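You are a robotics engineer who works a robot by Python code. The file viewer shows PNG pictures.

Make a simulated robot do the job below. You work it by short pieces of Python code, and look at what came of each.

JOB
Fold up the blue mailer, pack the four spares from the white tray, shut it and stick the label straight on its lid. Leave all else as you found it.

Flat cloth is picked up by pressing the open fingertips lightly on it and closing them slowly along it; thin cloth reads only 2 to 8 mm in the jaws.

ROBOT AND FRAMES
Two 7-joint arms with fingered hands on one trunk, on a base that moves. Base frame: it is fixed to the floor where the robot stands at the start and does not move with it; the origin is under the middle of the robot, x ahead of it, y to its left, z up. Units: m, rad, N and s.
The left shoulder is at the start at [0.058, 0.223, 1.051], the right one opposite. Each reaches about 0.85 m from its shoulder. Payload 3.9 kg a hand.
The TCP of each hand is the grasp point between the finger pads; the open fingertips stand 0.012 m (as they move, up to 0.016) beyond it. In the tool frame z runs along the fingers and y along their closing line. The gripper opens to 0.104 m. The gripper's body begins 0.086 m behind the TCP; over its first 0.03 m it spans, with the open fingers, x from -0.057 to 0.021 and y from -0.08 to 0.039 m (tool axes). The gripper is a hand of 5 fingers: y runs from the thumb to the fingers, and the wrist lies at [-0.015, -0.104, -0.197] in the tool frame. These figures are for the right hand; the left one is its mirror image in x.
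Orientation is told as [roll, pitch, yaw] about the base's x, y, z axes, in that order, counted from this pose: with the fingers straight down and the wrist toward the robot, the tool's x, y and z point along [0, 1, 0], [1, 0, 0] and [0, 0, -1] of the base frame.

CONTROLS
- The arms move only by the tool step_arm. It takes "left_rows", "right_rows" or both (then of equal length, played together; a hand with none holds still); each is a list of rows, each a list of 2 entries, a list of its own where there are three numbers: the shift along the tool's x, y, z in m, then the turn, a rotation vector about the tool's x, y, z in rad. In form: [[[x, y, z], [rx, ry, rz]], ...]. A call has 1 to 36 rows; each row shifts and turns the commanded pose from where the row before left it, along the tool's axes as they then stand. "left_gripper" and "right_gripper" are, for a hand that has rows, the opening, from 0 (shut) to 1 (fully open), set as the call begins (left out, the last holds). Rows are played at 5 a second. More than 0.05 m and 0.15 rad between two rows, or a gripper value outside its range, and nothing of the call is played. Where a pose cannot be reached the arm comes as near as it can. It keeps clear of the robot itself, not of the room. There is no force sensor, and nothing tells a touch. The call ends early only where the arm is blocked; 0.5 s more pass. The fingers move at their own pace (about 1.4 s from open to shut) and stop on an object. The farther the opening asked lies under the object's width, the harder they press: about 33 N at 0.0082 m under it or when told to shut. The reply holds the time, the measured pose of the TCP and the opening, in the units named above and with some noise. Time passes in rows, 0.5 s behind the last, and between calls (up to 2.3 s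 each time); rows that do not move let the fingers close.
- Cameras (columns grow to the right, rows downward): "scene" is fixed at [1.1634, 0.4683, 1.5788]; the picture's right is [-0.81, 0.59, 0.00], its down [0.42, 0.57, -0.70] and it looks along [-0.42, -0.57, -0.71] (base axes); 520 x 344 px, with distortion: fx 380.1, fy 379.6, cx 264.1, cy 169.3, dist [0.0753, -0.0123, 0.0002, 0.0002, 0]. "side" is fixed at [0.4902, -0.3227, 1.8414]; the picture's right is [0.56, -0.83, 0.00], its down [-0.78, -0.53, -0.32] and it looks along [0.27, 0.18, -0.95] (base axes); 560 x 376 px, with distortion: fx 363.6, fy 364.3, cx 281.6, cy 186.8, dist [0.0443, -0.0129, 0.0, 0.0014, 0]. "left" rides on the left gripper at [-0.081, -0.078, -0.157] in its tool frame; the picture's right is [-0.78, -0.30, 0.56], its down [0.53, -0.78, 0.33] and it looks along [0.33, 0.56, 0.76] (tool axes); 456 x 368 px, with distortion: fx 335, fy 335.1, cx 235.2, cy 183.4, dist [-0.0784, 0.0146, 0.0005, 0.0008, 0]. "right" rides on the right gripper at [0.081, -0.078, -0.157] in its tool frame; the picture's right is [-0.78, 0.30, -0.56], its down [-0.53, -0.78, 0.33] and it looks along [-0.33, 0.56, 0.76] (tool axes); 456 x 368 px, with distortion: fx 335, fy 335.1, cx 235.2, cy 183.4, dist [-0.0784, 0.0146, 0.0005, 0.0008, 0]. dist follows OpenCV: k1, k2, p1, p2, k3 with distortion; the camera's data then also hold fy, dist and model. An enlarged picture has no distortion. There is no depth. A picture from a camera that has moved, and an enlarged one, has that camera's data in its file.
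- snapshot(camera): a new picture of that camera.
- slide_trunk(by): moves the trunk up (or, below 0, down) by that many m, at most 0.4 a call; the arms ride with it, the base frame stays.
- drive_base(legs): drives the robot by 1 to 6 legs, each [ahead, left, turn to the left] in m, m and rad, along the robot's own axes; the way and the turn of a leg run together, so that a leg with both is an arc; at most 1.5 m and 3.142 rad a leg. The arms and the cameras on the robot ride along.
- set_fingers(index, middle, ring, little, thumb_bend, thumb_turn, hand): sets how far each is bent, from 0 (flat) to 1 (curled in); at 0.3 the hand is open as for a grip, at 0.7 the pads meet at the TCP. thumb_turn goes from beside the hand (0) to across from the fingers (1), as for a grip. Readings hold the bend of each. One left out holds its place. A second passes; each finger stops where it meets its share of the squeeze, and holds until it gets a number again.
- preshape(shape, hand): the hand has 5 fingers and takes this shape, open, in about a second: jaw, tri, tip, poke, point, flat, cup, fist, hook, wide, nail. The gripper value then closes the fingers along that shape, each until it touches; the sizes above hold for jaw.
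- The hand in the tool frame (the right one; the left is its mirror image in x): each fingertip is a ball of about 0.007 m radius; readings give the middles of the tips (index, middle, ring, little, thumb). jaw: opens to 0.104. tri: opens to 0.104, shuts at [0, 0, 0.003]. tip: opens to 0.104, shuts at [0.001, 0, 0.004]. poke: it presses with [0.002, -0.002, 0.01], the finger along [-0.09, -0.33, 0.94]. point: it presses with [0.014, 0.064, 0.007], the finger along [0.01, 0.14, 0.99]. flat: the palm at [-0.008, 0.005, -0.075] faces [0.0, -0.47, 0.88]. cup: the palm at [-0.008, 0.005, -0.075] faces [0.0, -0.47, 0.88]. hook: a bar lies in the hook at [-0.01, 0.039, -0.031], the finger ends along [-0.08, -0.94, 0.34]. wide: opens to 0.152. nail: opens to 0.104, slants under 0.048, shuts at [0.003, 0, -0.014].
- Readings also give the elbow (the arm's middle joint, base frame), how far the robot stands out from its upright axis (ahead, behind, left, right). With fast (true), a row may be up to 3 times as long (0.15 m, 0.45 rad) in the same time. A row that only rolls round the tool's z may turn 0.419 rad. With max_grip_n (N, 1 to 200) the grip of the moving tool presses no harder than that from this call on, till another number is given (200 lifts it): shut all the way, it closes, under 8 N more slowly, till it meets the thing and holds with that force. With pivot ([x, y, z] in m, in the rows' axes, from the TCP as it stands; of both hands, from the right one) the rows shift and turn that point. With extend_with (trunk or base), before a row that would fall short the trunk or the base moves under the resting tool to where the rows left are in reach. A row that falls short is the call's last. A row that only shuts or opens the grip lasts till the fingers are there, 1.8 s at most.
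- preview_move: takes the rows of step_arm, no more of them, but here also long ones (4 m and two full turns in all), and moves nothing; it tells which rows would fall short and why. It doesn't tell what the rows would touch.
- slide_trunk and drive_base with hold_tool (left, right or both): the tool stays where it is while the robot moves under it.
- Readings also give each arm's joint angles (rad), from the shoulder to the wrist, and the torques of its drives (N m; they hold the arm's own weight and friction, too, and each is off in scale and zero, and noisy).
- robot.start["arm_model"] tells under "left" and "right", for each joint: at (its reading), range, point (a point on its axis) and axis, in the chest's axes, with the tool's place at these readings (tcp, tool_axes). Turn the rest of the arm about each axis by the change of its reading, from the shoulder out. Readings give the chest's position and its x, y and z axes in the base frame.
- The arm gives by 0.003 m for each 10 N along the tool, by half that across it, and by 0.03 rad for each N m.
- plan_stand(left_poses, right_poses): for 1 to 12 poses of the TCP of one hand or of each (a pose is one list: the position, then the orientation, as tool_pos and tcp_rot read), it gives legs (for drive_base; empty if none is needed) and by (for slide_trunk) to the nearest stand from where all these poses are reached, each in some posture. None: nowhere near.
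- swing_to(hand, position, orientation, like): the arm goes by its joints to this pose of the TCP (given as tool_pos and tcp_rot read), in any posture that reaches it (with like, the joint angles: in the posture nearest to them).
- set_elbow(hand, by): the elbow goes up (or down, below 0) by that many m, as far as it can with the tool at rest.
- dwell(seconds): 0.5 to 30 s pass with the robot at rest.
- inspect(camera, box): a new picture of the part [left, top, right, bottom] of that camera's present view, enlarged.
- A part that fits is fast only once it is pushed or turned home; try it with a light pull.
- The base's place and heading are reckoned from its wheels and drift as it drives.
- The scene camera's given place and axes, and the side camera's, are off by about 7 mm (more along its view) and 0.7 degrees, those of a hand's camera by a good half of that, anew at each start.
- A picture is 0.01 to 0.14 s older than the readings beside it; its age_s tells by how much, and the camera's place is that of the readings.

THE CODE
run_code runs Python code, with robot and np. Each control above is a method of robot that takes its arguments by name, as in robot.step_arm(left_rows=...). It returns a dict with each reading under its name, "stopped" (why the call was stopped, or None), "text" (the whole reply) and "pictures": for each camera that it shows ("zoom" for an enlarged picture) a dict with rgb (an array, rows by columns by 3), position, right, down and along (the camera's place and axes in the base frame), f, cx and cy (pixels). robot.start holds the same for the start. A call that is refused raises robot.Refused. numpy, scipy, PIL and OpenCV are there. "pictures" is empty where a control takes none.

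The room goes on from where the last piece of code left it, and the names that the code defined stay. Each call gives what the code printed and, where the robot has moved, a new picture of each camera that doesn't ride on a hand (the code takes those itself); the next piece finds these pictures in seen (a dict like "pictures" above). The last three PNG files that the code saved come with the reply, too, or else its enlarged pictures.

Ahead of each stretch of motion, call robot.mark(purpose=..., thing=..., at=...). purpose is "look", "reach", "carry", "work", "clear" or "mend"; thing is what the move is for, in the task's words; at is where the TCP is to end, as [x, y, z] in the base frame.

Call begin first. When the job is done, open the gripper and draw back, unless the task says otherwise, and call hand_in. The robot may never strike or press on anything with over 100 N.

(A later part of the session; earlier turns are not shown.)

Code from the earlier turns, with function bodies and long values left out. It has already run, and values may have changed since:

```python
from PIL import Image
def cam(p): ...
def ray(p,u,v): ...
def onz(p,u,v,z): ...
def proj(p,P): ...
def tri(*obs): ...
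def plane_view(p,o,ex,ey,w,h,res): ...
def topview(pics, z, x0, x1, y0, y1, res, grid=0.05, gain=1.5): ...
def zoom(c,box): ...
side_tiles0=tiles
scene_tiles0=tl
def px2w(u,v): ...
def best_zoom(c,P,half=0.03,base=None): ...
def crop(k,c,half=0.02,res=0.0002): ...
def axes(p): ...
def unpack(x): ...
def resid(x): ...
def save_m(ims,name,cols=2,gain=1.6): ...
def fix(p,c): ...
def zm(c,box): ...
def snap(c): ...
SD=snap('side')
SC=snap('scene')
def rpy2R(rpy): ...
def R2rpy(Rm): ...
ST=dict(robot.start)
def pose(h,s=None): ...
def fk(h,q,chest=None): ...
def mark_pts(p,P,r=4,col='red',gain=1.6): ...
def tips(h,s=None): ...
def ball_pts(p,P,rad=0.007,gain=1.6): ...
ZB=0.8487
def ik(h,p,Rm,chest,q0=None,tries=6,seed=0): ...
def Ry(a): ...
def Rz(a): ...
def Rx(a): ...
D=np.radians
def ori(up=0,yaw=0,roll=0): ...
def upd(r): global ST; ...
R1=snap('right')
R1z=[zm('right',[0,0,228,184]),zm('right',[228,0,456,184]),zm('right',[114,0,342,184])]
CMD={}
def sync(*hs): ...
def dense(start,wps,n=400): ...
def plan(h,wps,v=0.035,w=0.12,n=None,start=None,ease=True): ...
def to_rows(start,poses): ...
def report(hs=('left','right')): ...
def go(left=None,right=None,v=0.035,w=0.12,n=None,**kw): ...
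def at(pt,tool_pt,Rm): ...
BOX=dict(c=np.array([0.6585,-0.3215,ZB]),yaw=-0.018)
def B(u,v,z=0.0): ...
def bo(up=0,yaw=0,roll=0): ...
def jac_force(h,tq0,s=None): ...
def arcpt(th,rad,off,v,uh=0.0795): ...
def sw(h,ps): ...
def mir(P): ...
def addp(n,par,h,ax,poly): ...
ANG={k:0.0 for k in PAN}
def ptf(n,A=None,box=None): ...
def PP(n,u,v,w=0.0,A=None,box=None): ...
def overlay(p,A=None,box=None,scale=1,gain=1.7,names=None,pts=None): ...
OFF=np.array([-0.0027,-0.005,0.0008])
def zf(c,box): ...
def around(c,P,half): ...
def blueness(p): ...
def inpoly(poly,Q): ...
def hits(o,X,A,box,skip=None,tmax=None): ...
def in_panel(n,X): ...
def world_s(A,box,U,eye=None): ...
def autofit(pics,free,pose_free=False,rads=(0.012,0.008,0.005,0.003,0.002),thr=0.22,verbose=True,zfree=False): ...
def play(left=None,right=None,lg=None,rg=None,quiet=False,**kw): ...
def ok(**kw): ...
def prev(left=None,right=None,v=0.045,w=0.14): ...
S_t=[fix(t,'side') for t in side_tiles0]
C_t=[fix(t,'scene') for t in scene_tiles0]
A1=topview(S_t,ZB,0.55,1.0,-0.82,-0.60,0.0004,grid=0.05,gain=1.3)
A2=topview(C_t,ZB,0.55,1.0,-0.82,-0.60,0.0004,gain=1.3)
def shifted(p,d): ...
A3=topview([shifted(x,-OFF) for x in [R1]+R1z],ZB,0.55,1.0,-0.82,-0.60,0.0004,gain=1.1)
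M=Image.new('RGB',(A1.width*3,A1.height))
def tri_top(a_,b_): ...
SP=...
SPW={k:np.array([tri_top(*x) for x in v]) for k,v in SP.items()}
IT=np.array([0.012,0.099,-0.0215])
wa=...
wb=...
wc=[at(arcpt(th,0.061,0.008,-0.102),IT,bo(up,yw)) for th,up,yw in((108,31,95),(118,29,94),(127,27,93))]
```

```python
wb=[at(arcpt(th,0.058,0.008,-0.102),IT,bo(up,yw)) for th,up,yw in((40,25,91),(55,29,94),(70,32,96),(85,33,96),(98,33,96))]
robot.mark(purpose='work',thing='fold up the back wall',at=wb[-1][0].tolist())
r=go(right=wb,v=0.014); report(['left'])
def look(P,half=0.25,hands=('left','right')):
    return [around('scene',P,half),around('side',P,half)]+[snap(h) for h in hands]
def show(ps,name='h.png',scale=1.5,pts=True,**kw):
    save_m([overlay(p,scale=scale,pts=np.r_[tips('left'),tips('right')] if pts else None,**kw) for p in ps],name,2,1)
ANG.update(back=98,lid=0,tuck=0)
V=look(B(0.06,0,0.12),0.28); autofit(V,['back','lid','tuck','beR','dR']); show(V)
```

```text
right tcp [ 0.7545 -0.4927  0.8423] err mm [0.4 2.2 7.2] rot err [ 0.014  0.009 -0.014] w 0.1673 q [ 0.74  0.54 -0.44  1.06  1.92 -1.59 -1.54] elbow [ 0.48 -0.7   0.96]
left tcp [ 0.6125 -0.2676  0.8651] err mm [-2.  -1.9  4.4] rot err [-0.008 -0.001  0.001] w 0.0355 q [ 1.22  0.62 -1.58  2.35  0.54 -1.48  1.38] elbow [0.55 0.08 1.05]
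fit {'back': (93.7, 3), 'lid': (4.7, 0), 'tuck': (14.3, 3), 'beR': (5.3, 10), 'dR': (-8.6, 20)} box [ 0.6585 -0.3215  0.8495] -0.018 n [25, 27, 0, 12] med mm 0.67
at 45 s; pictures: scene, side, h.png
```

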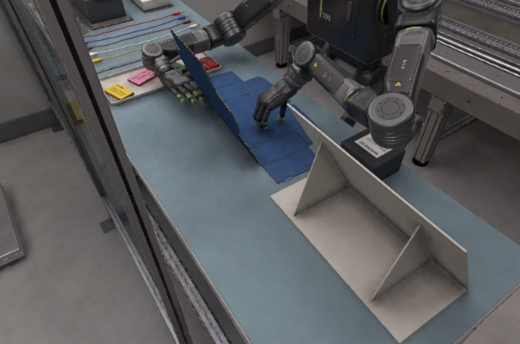

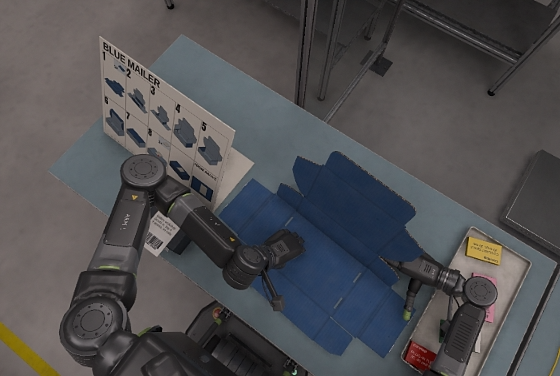

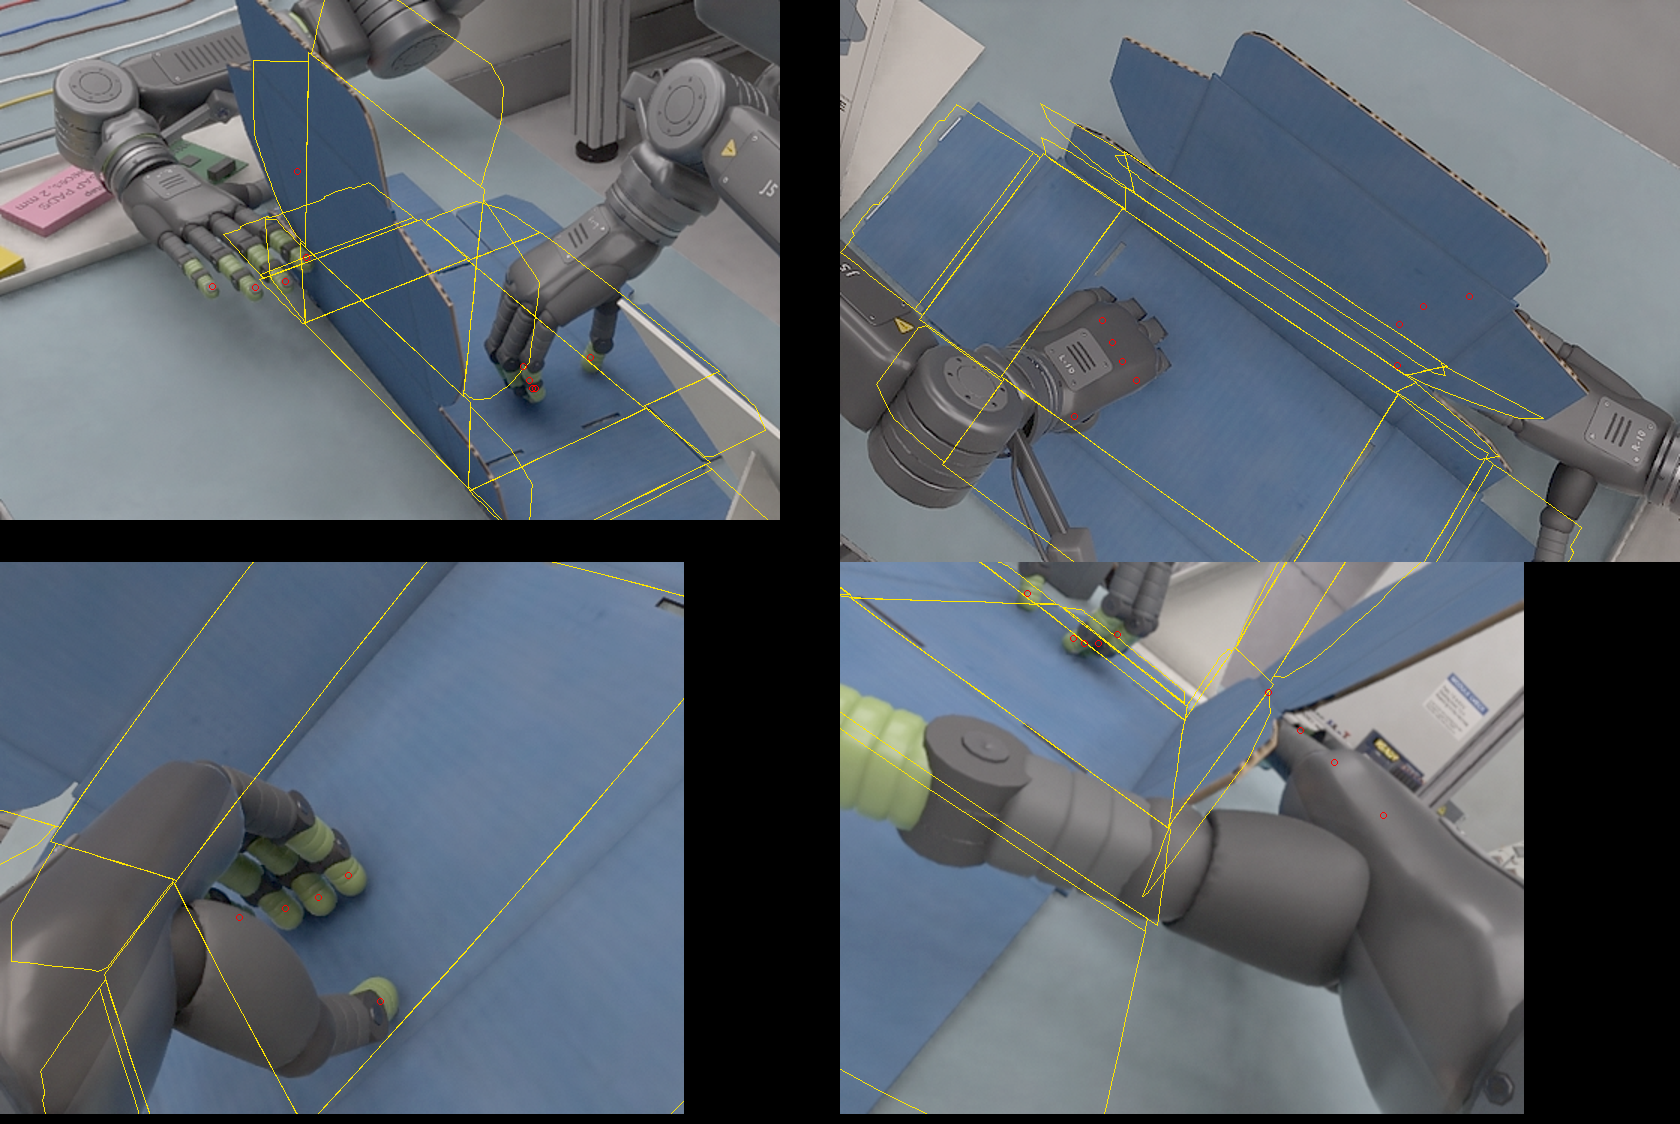

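```python
def turn_box(dyaw,about):
    BOX['c']=np.array(about)+Rz(D(dyaw))@(BOX['c']-about); BOX['yaw']+=D(dyaw)
turn_box(-6,B(-0.03,0.05)); BOX['c'][0]-=0.003
ANG.update(back=75,lid=0,tuck=0,beR=0,dR=0)
V=look(B(0.02,0,0.08),0.36)
autofit(V,['back','lid'],True,rads=(0.02,0.015,0.01,0.006)); autofit(V,['back','lid','tuck','beR','dR'],True); show(V)
print(in_panel('back',pose('right')[0]+pose('right')[1]@IT))
```

```text
fit {'back': (71.1, 0), 'lid': (1.6, 2)} box [ 0.6473 -0.3259  0.8495] -0.1032 n [162, 187, 7, 53] med mm 0.7
fit {'back': (71.2, 0), 'lid': (0.5, 3), 'tuck': (3.3, 47), 'beR': (4.4, 19), 'dR': (1.3, 27)} box [ 0.6475 -0.3259  0.8495] -0.1016 n [149, 146, 0, 28] med mm 0.37
[[ 0.14815779 -0.08789139  0.00134721]]
at 45 s; pictures: h.png
```

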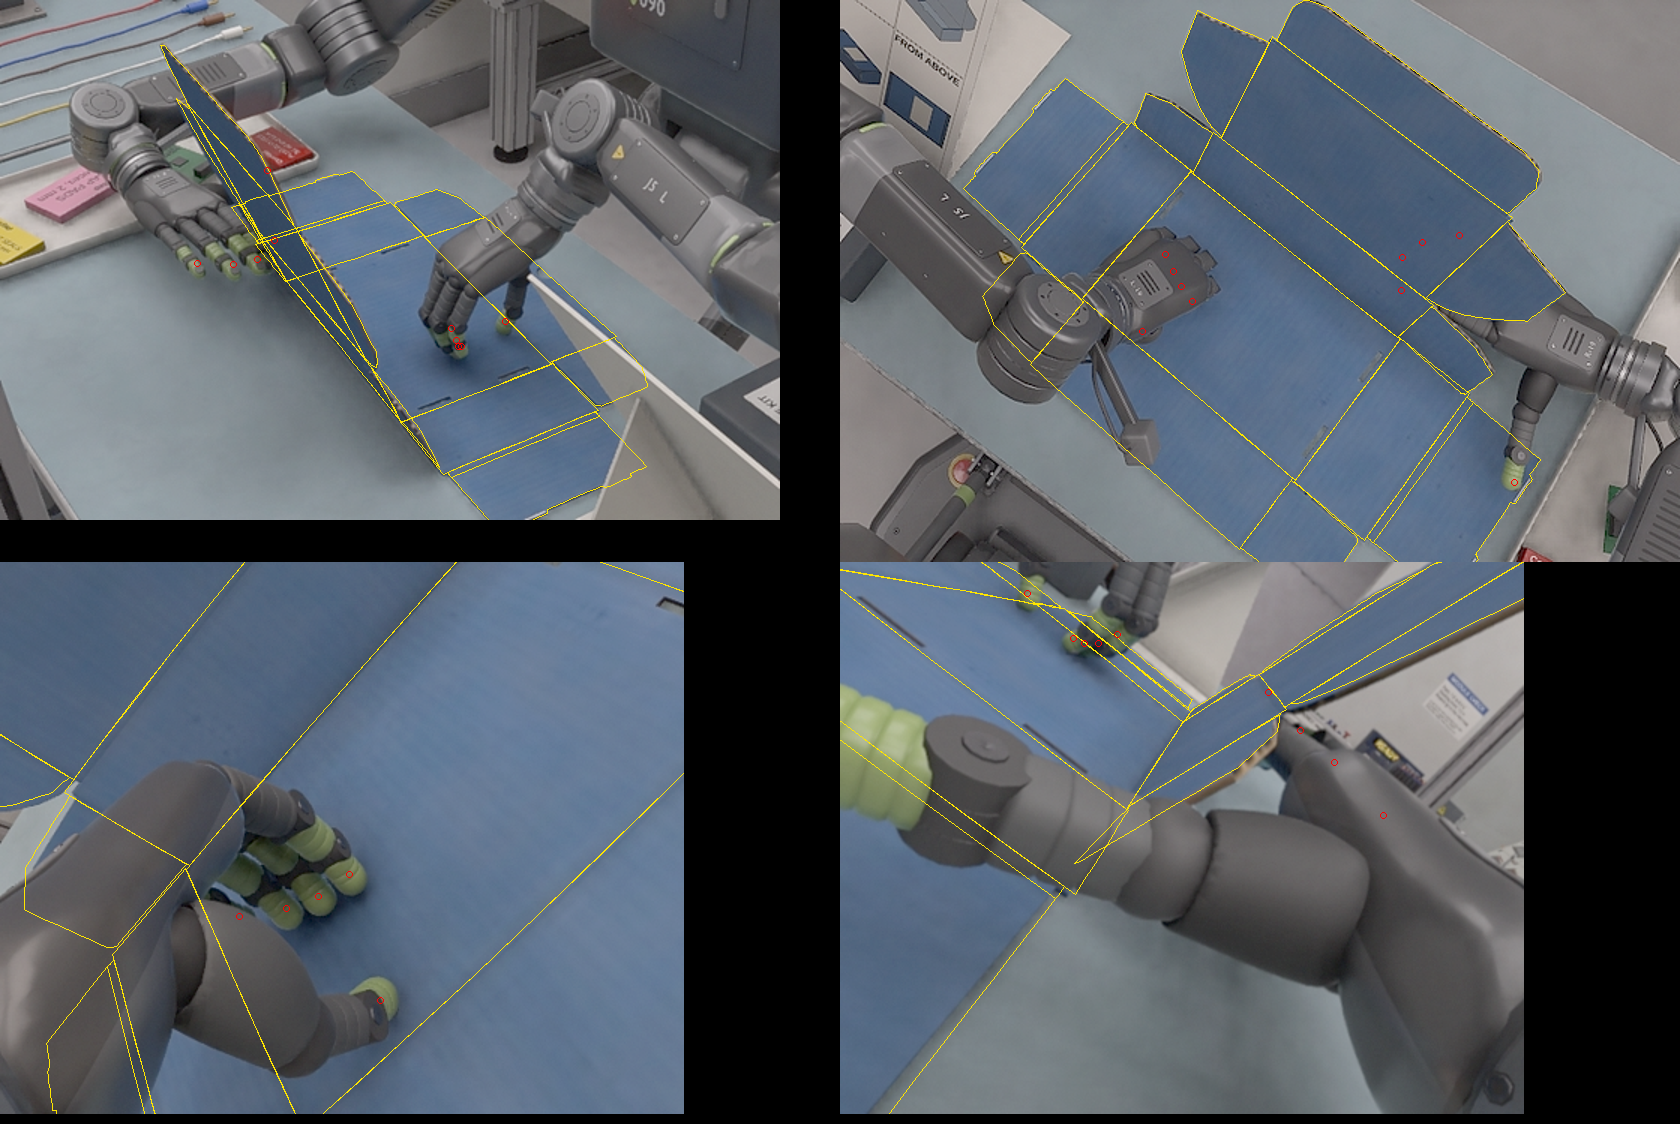

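```python
print(in_panel('floor',tips('left')).round(3), ST['right_fingertips'][0], ST['left_joint torques'])
pl_,Rl_=CMD['left']
robot.mark(purpose='work',thing='fold up the back wall',at=arcpt(108,0.062,0.001,-0.085).tolist())
r=go(left=[(pl_+[0,0,-0.004],Rl_)],v=0.004); print(ST['left_fingertips'],ST['left_joint torques'])
wb=[at(arcpt(th,0.062,0.000,v),IT,bo(up,yw)) for th,up,yw,v in((82,32,100,-0.086),(95,31,99,-0.085),(108,29,98,-0.085))]
if ok(right=wb):
    r=go(right=wb,v=0.01); report(['left']); print(ST['right_fingertips'][0])
    ANG.update(back=104,lid=0,tuck=0,beR=0,dR=0)
    V=look(B(0.02,0,0.10),0.36)
    autofit(V,['back','lid'],True,rads=(0.02,0.015,0.01,0.006,0.004)); show(V)
```

```text
[[-0.018  0.043  0.012]
 [-0.014  0.059  0.011]
 [-0.008  0.073  0.015]
 [-0.003  0.088  0.027]
 [-0.067  0.061  0.013]] [0.016, 0.0991, -0.0287] [10.29, 1.5, 5.39, -0.02, -0.52, -0.29, -0.26]
left tcp [ 0.6139 -0.2695  0.8649] err mm [-0.6 -3.8  8.2] rot err [-0.008  0.005  0.001] w 0.0367 q [ 1.22  0.62 -1.58  2.35  0.54 -1.48  1.38] elbow [0.55 0.09 1.05]
[[-0.0054, 0.0252, 0.0039], [0.0117, 0.0261, 0.0041], [0.0266, 0.0264, 0.0003], [0.0423, 0.028, -0.0118], [-0.0004, -0.0274, 0.0033]] [8.77, 1.55, 4.03, -1.47, 0.03, -0.35, -0.4]
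preview(1): ['every row is in reach']
right tcp [ 0.7131 -0.4898  0.8428] err mm [-0.7  2.4  2.1] rot err [ 0.004  0.011 -0.012] w 0.1645 q [ 0.58  0.64 -0.41  1.39  1.89 -1.47 -1.37] elbow [ 0.44 -0.72  0.94]
left tcp [ 0.6135 -0.2696  0.8645] err mm [-1.  -3.9  7.8] rot err [-0.012 -0.002 -0.002] w 0.0386 q [ 1.22  0.62 -1.58  2.35  0.53 -1.48  1.38] elbow [0.55 0.09 1.05]
[0.0168, 0.0926, -0.0215]
fit {'back': (109.3, 30), 'lid': (6.1, 6)} box [ 0.6433 -0.3276  0.8495] -0.1343 n [211, 178, 2, 25] med mm 0.53
at 48 s; pictures: scene, side, h.png
```

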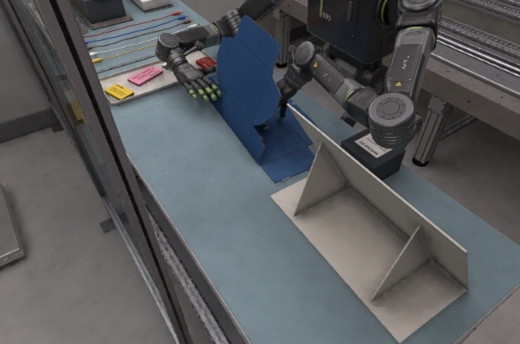

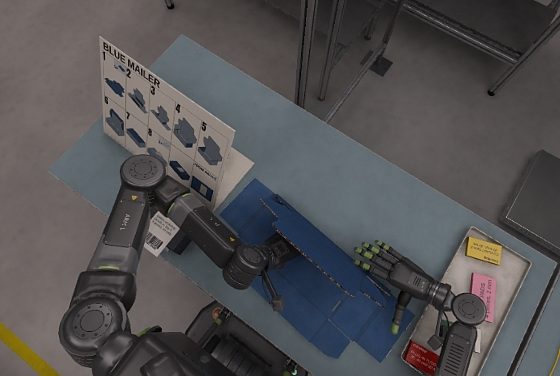

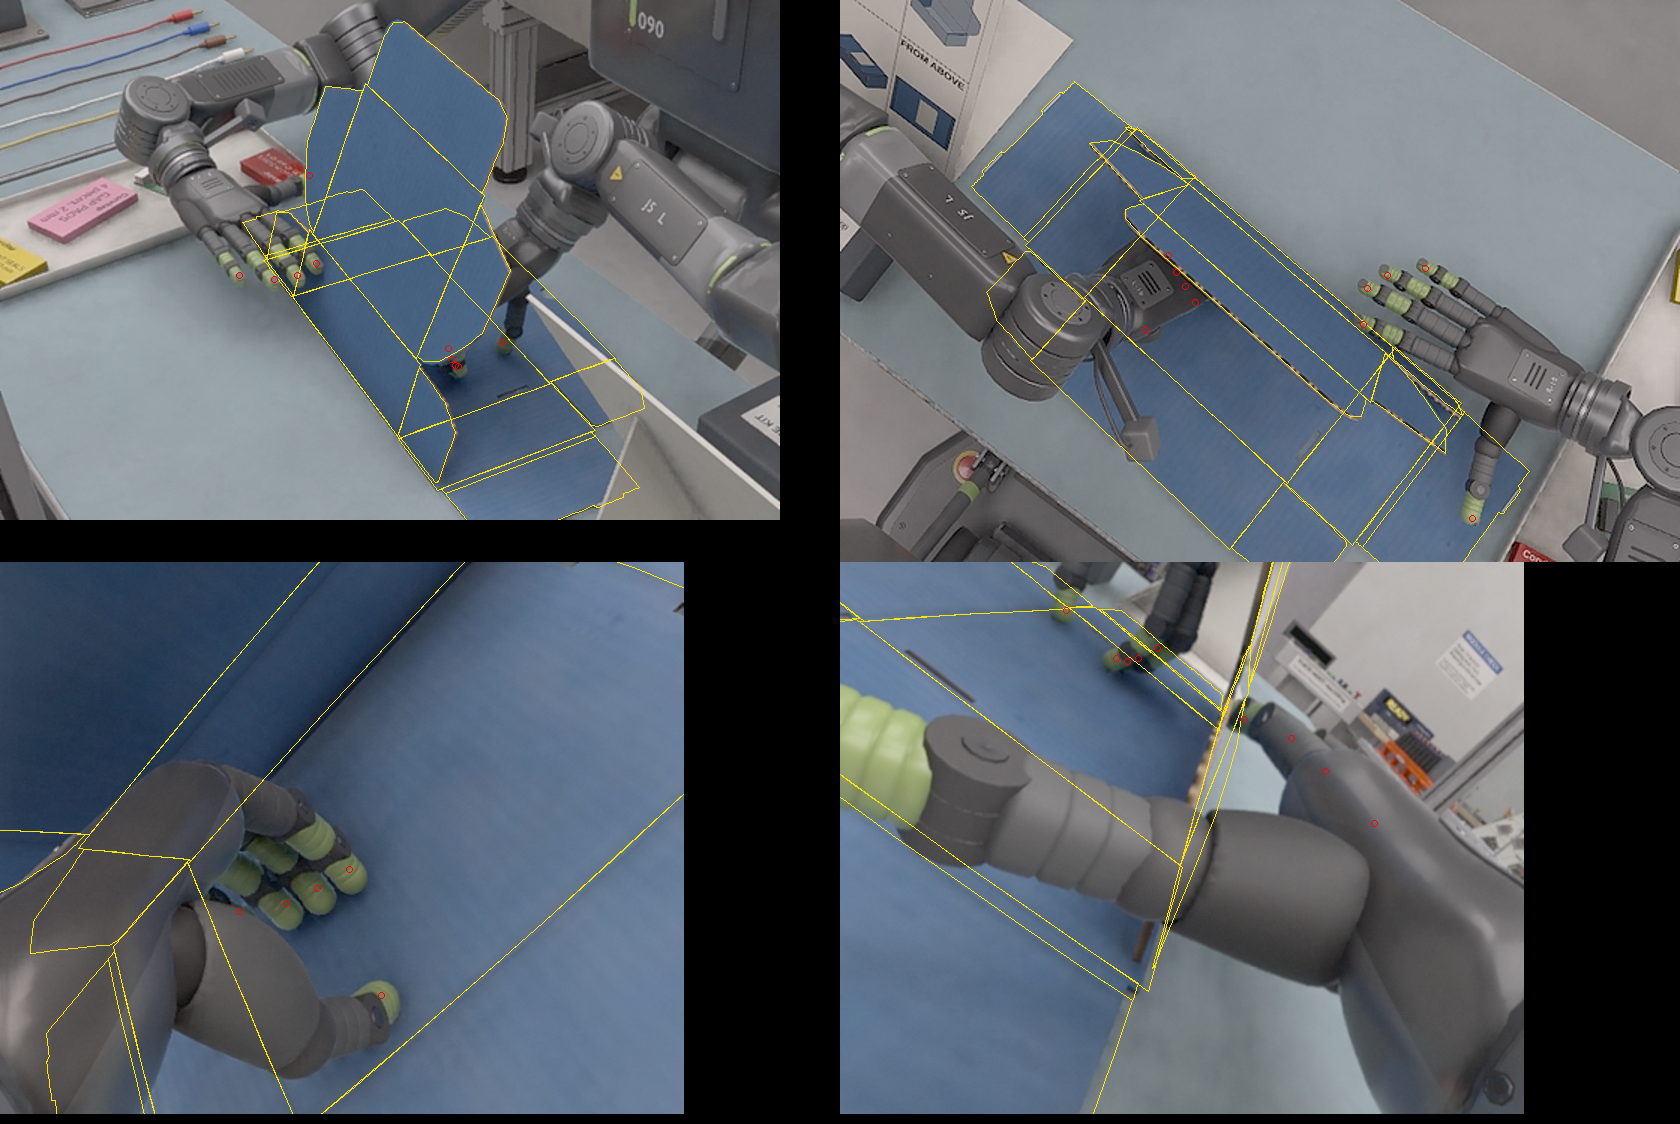

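```python
print(in_panel('back',pose('right')[0]+pose('right')[1]@IT))
wb=[at(arcpt(th,0.062,0.006,v),IT,bo(up,yw)) for th,up,yw,v in((118,26,98,-0.083),(127,23,97,-0.083))]
robot.mark(purpose='work',thing='fold up the back wall',at=wb[-1][0].tolist())
r=go(right=wb,v=0.007); report(['left']); print(ST['right_fingertips'][0])
ANG.update(back=125,lid=-5)
V=look(B(0.02,0,0.10),0.36)
autofit(V,['back','lid'],True,rads=(0.02,0.015,0.01,0.006,0.004)); show(V)
```

```text
[[ 0.13987311 -0.07822345 -0.00929416]]
right tcp [ 0.6883 -0.4971  0.8477] err mm [-1.4  2.   4.5] rot err [ 0.011  0.003 -0.006] w 0.1736 q [ 0.5   0.73 -0.4   1.58  1.83 -1.39 -1.25] elbow [ 0.41 -0.74  0.95]
left tcp [ 0.6134 -0.2688  0.8655] err mm [-1.1 -3.1  8.8] rot err [-0.008 -0.    -0.001] w 0.0362 q [ 1.22  0.62 -1.58  2.35  0.54 -1.48  1.38] elbow [0.55 0.09 1.05]
[0.0008, 0.094, -0.0229]
fit {'back': (112.5, 55), 'lid': (7.6, 2)} box [ 0.6407 -0.3288  0.8495] -0.1537 n [198, 200, 0, 27] med mm 0.59
at 50 s; pictures: scene, side, h.png
```

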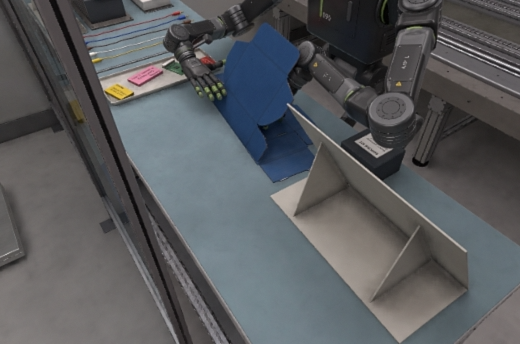

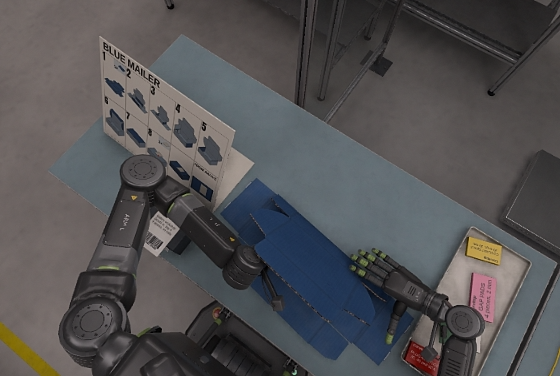

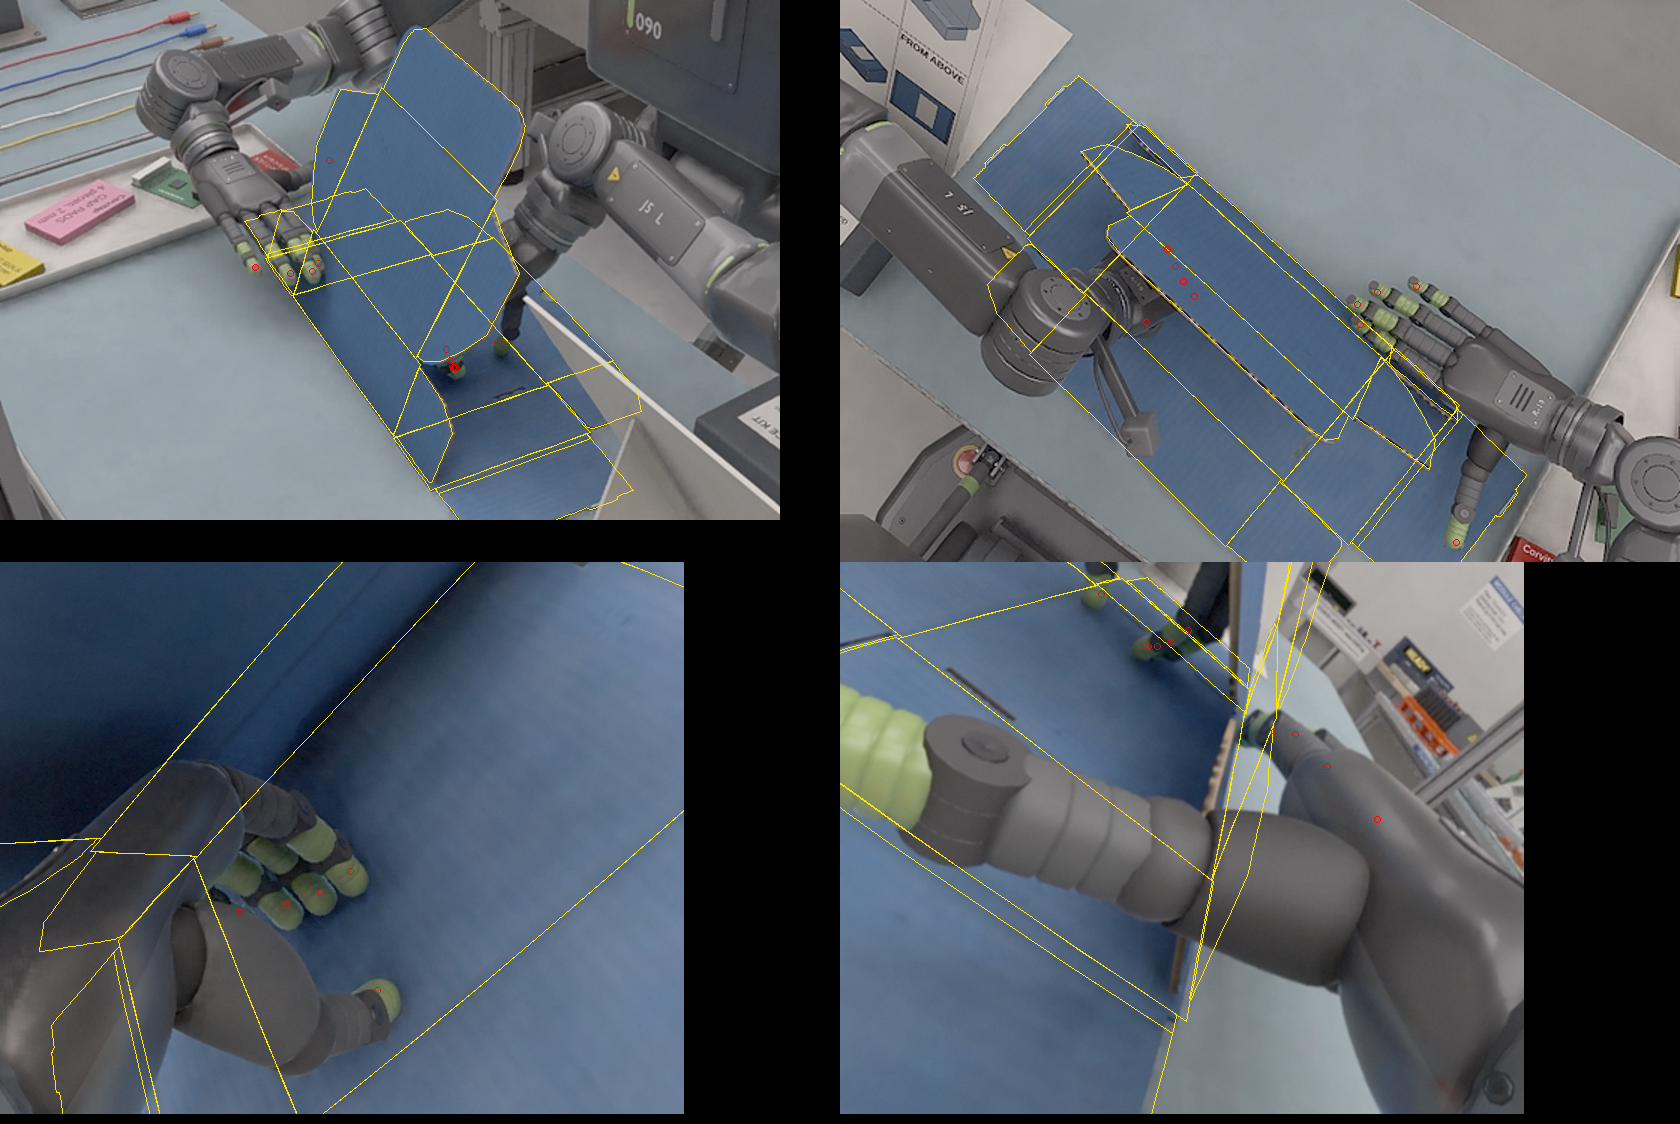

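```python
wb=[at(arcpt(th,0.062,0.009,v),IT,bo(up,yw)) for th,up,yw,v in((105,27,98,-0.085),(85,29,98,-0.088),(62,28,96,-0.092))]
robot.mark(purpose='clear',thing='back wall',at=wb[-1][0].tolist())
if ok(right=wb):
    r=go(right=wb,v=0.018); report(['left']); print(ST['right_fingertips'][0])
ANG.update(back=75,lid=0)
V=look(B(0.02,0,0.10),0.36)
autofit(V,['back','lid'],True,rads=(0.03,0.02,0.015,0.01,0.006,0.004)); show(V)
print(in_panel('back',pose('right')[0]+pose('right')[1]@IT))
```

```text
preview(2): ['every row is in reach']
right tcp [ 0.7502 -0.5149  0.8335] err mm [ 0.2  0.5 -0.1] rot err [ 0.     0.003 -0.004] w 0.1688 q [ 0.65  0.62 -0.41  1.23  1.85 -1.47 -1.42] elbow [ 0.46 -0.71  0.95]
left tcp [ 0.6135 -0.2685  0.8655] err mm [-1.  -2.8  8.8] rot err [-0.008  0.004  0.   ] w 0.0363 q [ 1.22  0.62 -1.58  2.35  0.55 -1.48  1.38] elbow [0.55 0.09 1.05]
[0.0103, 0.0968, -0.0245]
fit {'back': (82.6, 30), 'lid': (3.6, 4)} box [ 0.6405 -0.329   0.8495] -0.1544 n [240, 187, 7, 43] med mm 0.77
[[ 0.13303717 -0.09112268 -0.0317649 ]]
at 53 s; pictures: scene, side, h.png
```

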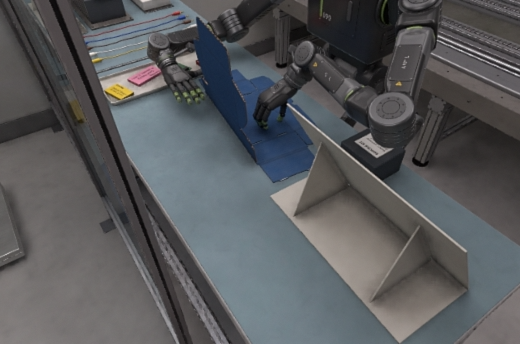

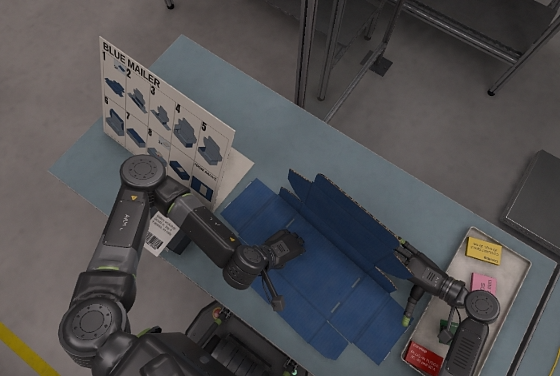

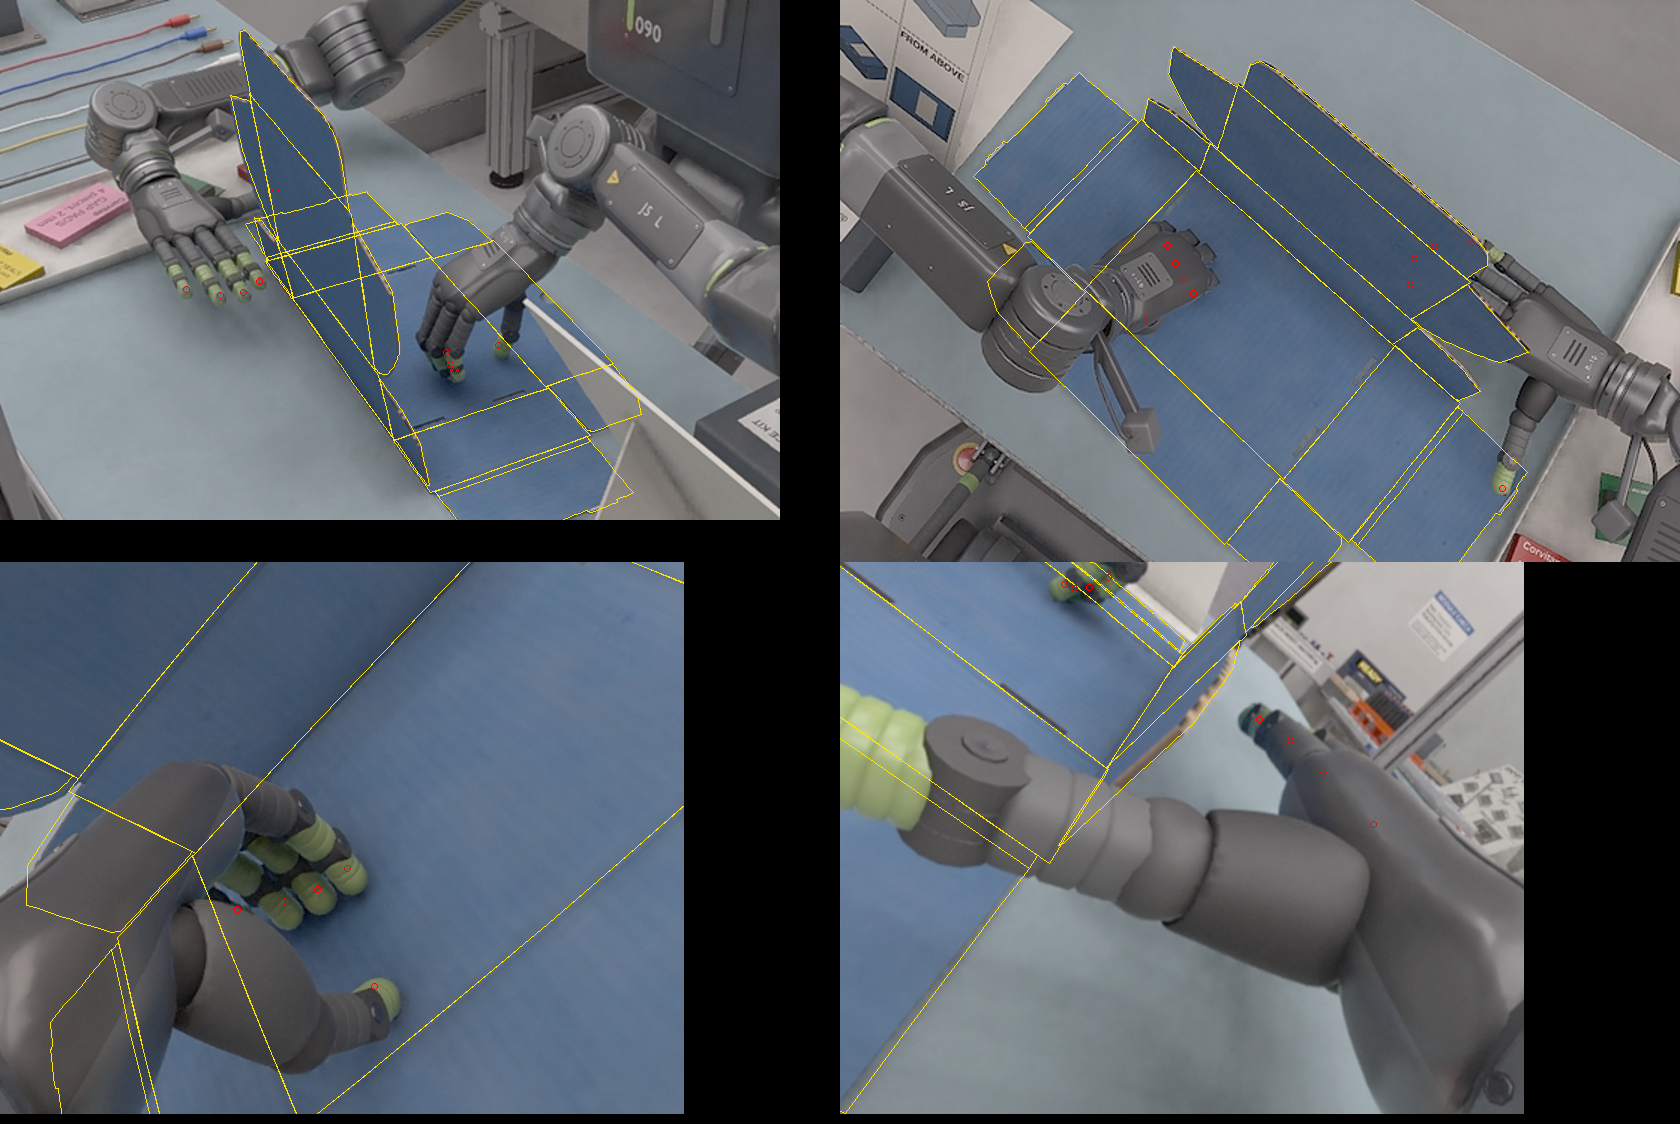

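```python
wb=[at(arcpt(th,rad,0.007,v),IT,bo(up,yw,ro)) for th,rad,up,yw,ro,v in((82,0.074,27,97,-8,-0.086),(105,0.079,25,97,-15,-0.083),(126,0.080,22,97,-18,-0.082))]
print([(w_[0]+w_[1]@np.array([0.107,-0.046,-0.09])).round(3) for w_ in wb],[(w_[0]+w_[1]@np.array([-0.057,0.079,-0.034])).round(3) for w_ in wb])
```

```text
[array([ 0.614, -0.579,  0.904]), array([ 0.579, -0.566,  0.903]), array([ 0.549, -0.56 ,  0.896])] [array([ 0.789, -0.459,  0.931]), array([ 0.755, -0.454,  0.945]), array([ 0.726, -0.449,  0.941])]
at 53 s; pictures: none, as the robot has not moved
```

```python
def fo(slope,yaw,roll=0):
    # stretched fingers: slope below level, heading yaw (box frame), roll about the fingers (+ lifts the left side)
    return Rz(BOX['yaw']+D(yaw))@Ry(D(slope))@Rx(D(roll))@ori(41,0)
wb=[at(arcpt(th,rad,0.007,v),IT,fo(sl,yw,ro)) for th,rad,sl,yw,ro,v in((82,0.074,13,97,8,-0.086),(105,0.079,15,97,16,-0.083),(126,0.080,18,96,22,-0.082))]
print([(w_[0]+w_[1]@np.array([0.107,-0.046,-0.09])).round(3) for w_ in wb],[(w_[0]+w_[1]@np.array([-0.057,0.079,-0.034])).round(3) for w_ in wb])
robot.mark(purpose='work',thing='fold up the back wall',at=wb[-1][0].tolist())
if ok(right=wb):
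    r=go(right=wb,v=0.016); report(['left']); print(ST['right_fingertips'][0])
ANG.update(back=118,lid=5)
V=look(B(0.02,0,0.10),0.36)
autofit(V,['back','lid'],True,rads=(0.02,0.015,0.01,0.006,0.004)); show(V)
print(in_panel('back',pose('right')[0]+pose('right')[1]@IT))
```

```text
[array([ 0.618, -0.583,  0.927]), array([ 0.585, -0.571,  0.952]), array([ 0.554, -0.559,  0.961])] [array([ 0.79 , -0.457,  0.913]), array([ 0.757, -0.452,  0.911]), array([ 0.727, -0.45 ,  0.897])]
preview(5): ['every row is in reach']
right tcp [ 0.644  -0.4953  0.8652] err mm [1.8 1.8 5. ] rot err [ 0.006 -0.002 -0.009] w 0.1694 q [ 0.44  0.81 -0.4   1.69  1.9  -1.37 -0.84] elbow [ 0.39 -0.77  0.96]
left tcp [ 0.6135 -0.2687  0.8651] err mm [-1.  -3.   8.4] rot err [-0.011 -0.     0.   ] w 0.0392 q [ 1.22  0.62 -1.58  2.35  0.53 -1.48  1.38] elbow [0.55 0.09 1.05]
[0.0095, 0.0938, -0.0219]
fit {'back': (122.7, 54), 'lid': (6.7, 26)} box [ 0.6407 -0.3286  0.8495] -0.1527 n [199, 182, 0, 90] med mm 0.55
[[ 0.16179369 -0.080893   -0.00679644]]
at 55 s; pictures: scene, side, h.png
```

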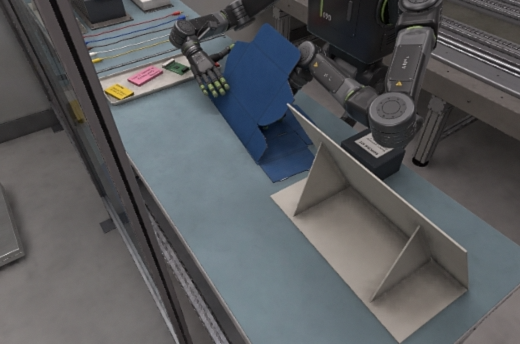

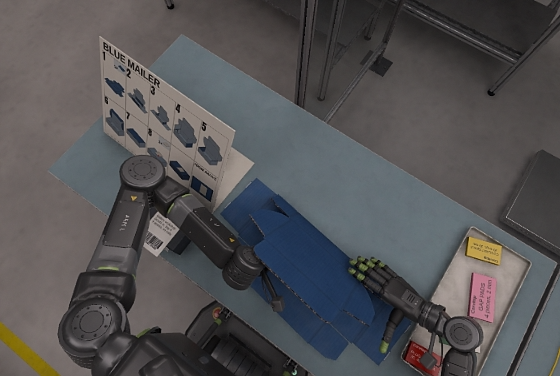

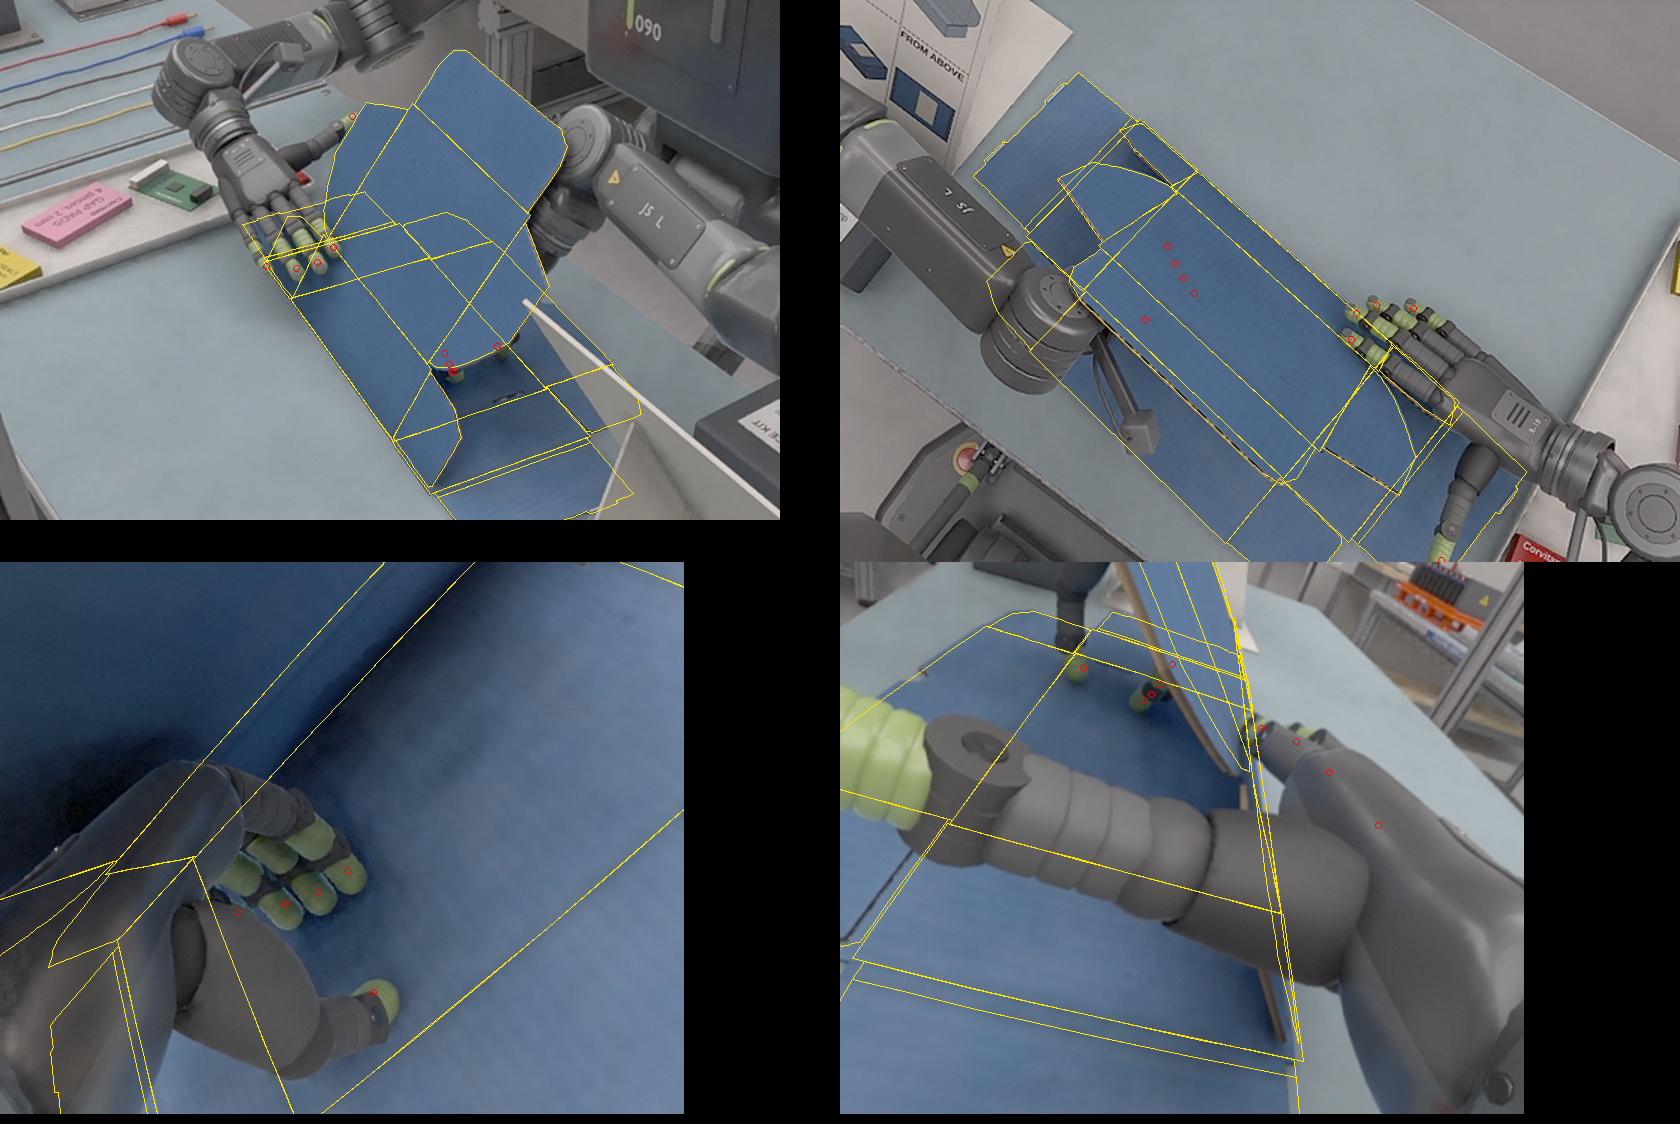

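```python
wb=[at(arcpt(104,0.076,0.008,-0.088),IT,fo(17,96,16)),at(B(0.098,-0.115,0.058),IT,fo(20,95,8)),at(B(0.102,-0.165,0.04),IT,fo(28,90,3)),at(B(0.100,-0.183,0.032),IT,fo(34,84,0))]
robot.mark(purpose='reach',thing='right ear of the back wall',at=wb[-1][0].tolist())
if ok(right=wb):
    r=go(right=wb,v=0.022); report(['left']); print(ST['right_fingertips'][0])
ANG.update(back=91,lid=2)
V=look(B(0.02,0,0.10),0.36)
autofit(V,['back','lid','tuck','beR','beL','dR','dL'],True,rads=(0.02,0.015,0.01,0.006,0.004)); show(V)
```

```text
preview(6): ['every row is in reach']
right tcp [ 0.6988 -0.6199  0.8489] err mm [-0.1  0.3  0.8] rot err [-0.001 -0.001 -0.004] w 0.1681 q [ 0.49  0.96 -0.37  1.61  1.7  -1.35 -1.1 ] elbow [ 0.38 -0.8   1.  ]
left tcp [ 0.6119 -0.2695  0.8641] err mm [-2.6 -3.8  7.4] rot err [-0.009 -0.004  0.002] w 0.0374 q [ 1.22  0.62 -1.58  2.35  0.53 -1.48  1.38] elbow [0.55 0.09 1.05]
[0.0124, 0.0957, -0.0239]
fit {'back': (85.9, 30), 'lid': (4.0, 3), 'tuck': (5.5, 78), 'beR': (3.7, 29), 'beL': (-0.8, 32), 'dR': (1.9, 43), 'dL': (0.9, 32)} box [ 0.6407 -0.3288  0.8495] -0.1536 n [225, 181, 5, 17] med mm 0.46
at 57 s; pictures: scene, side, h.png
```

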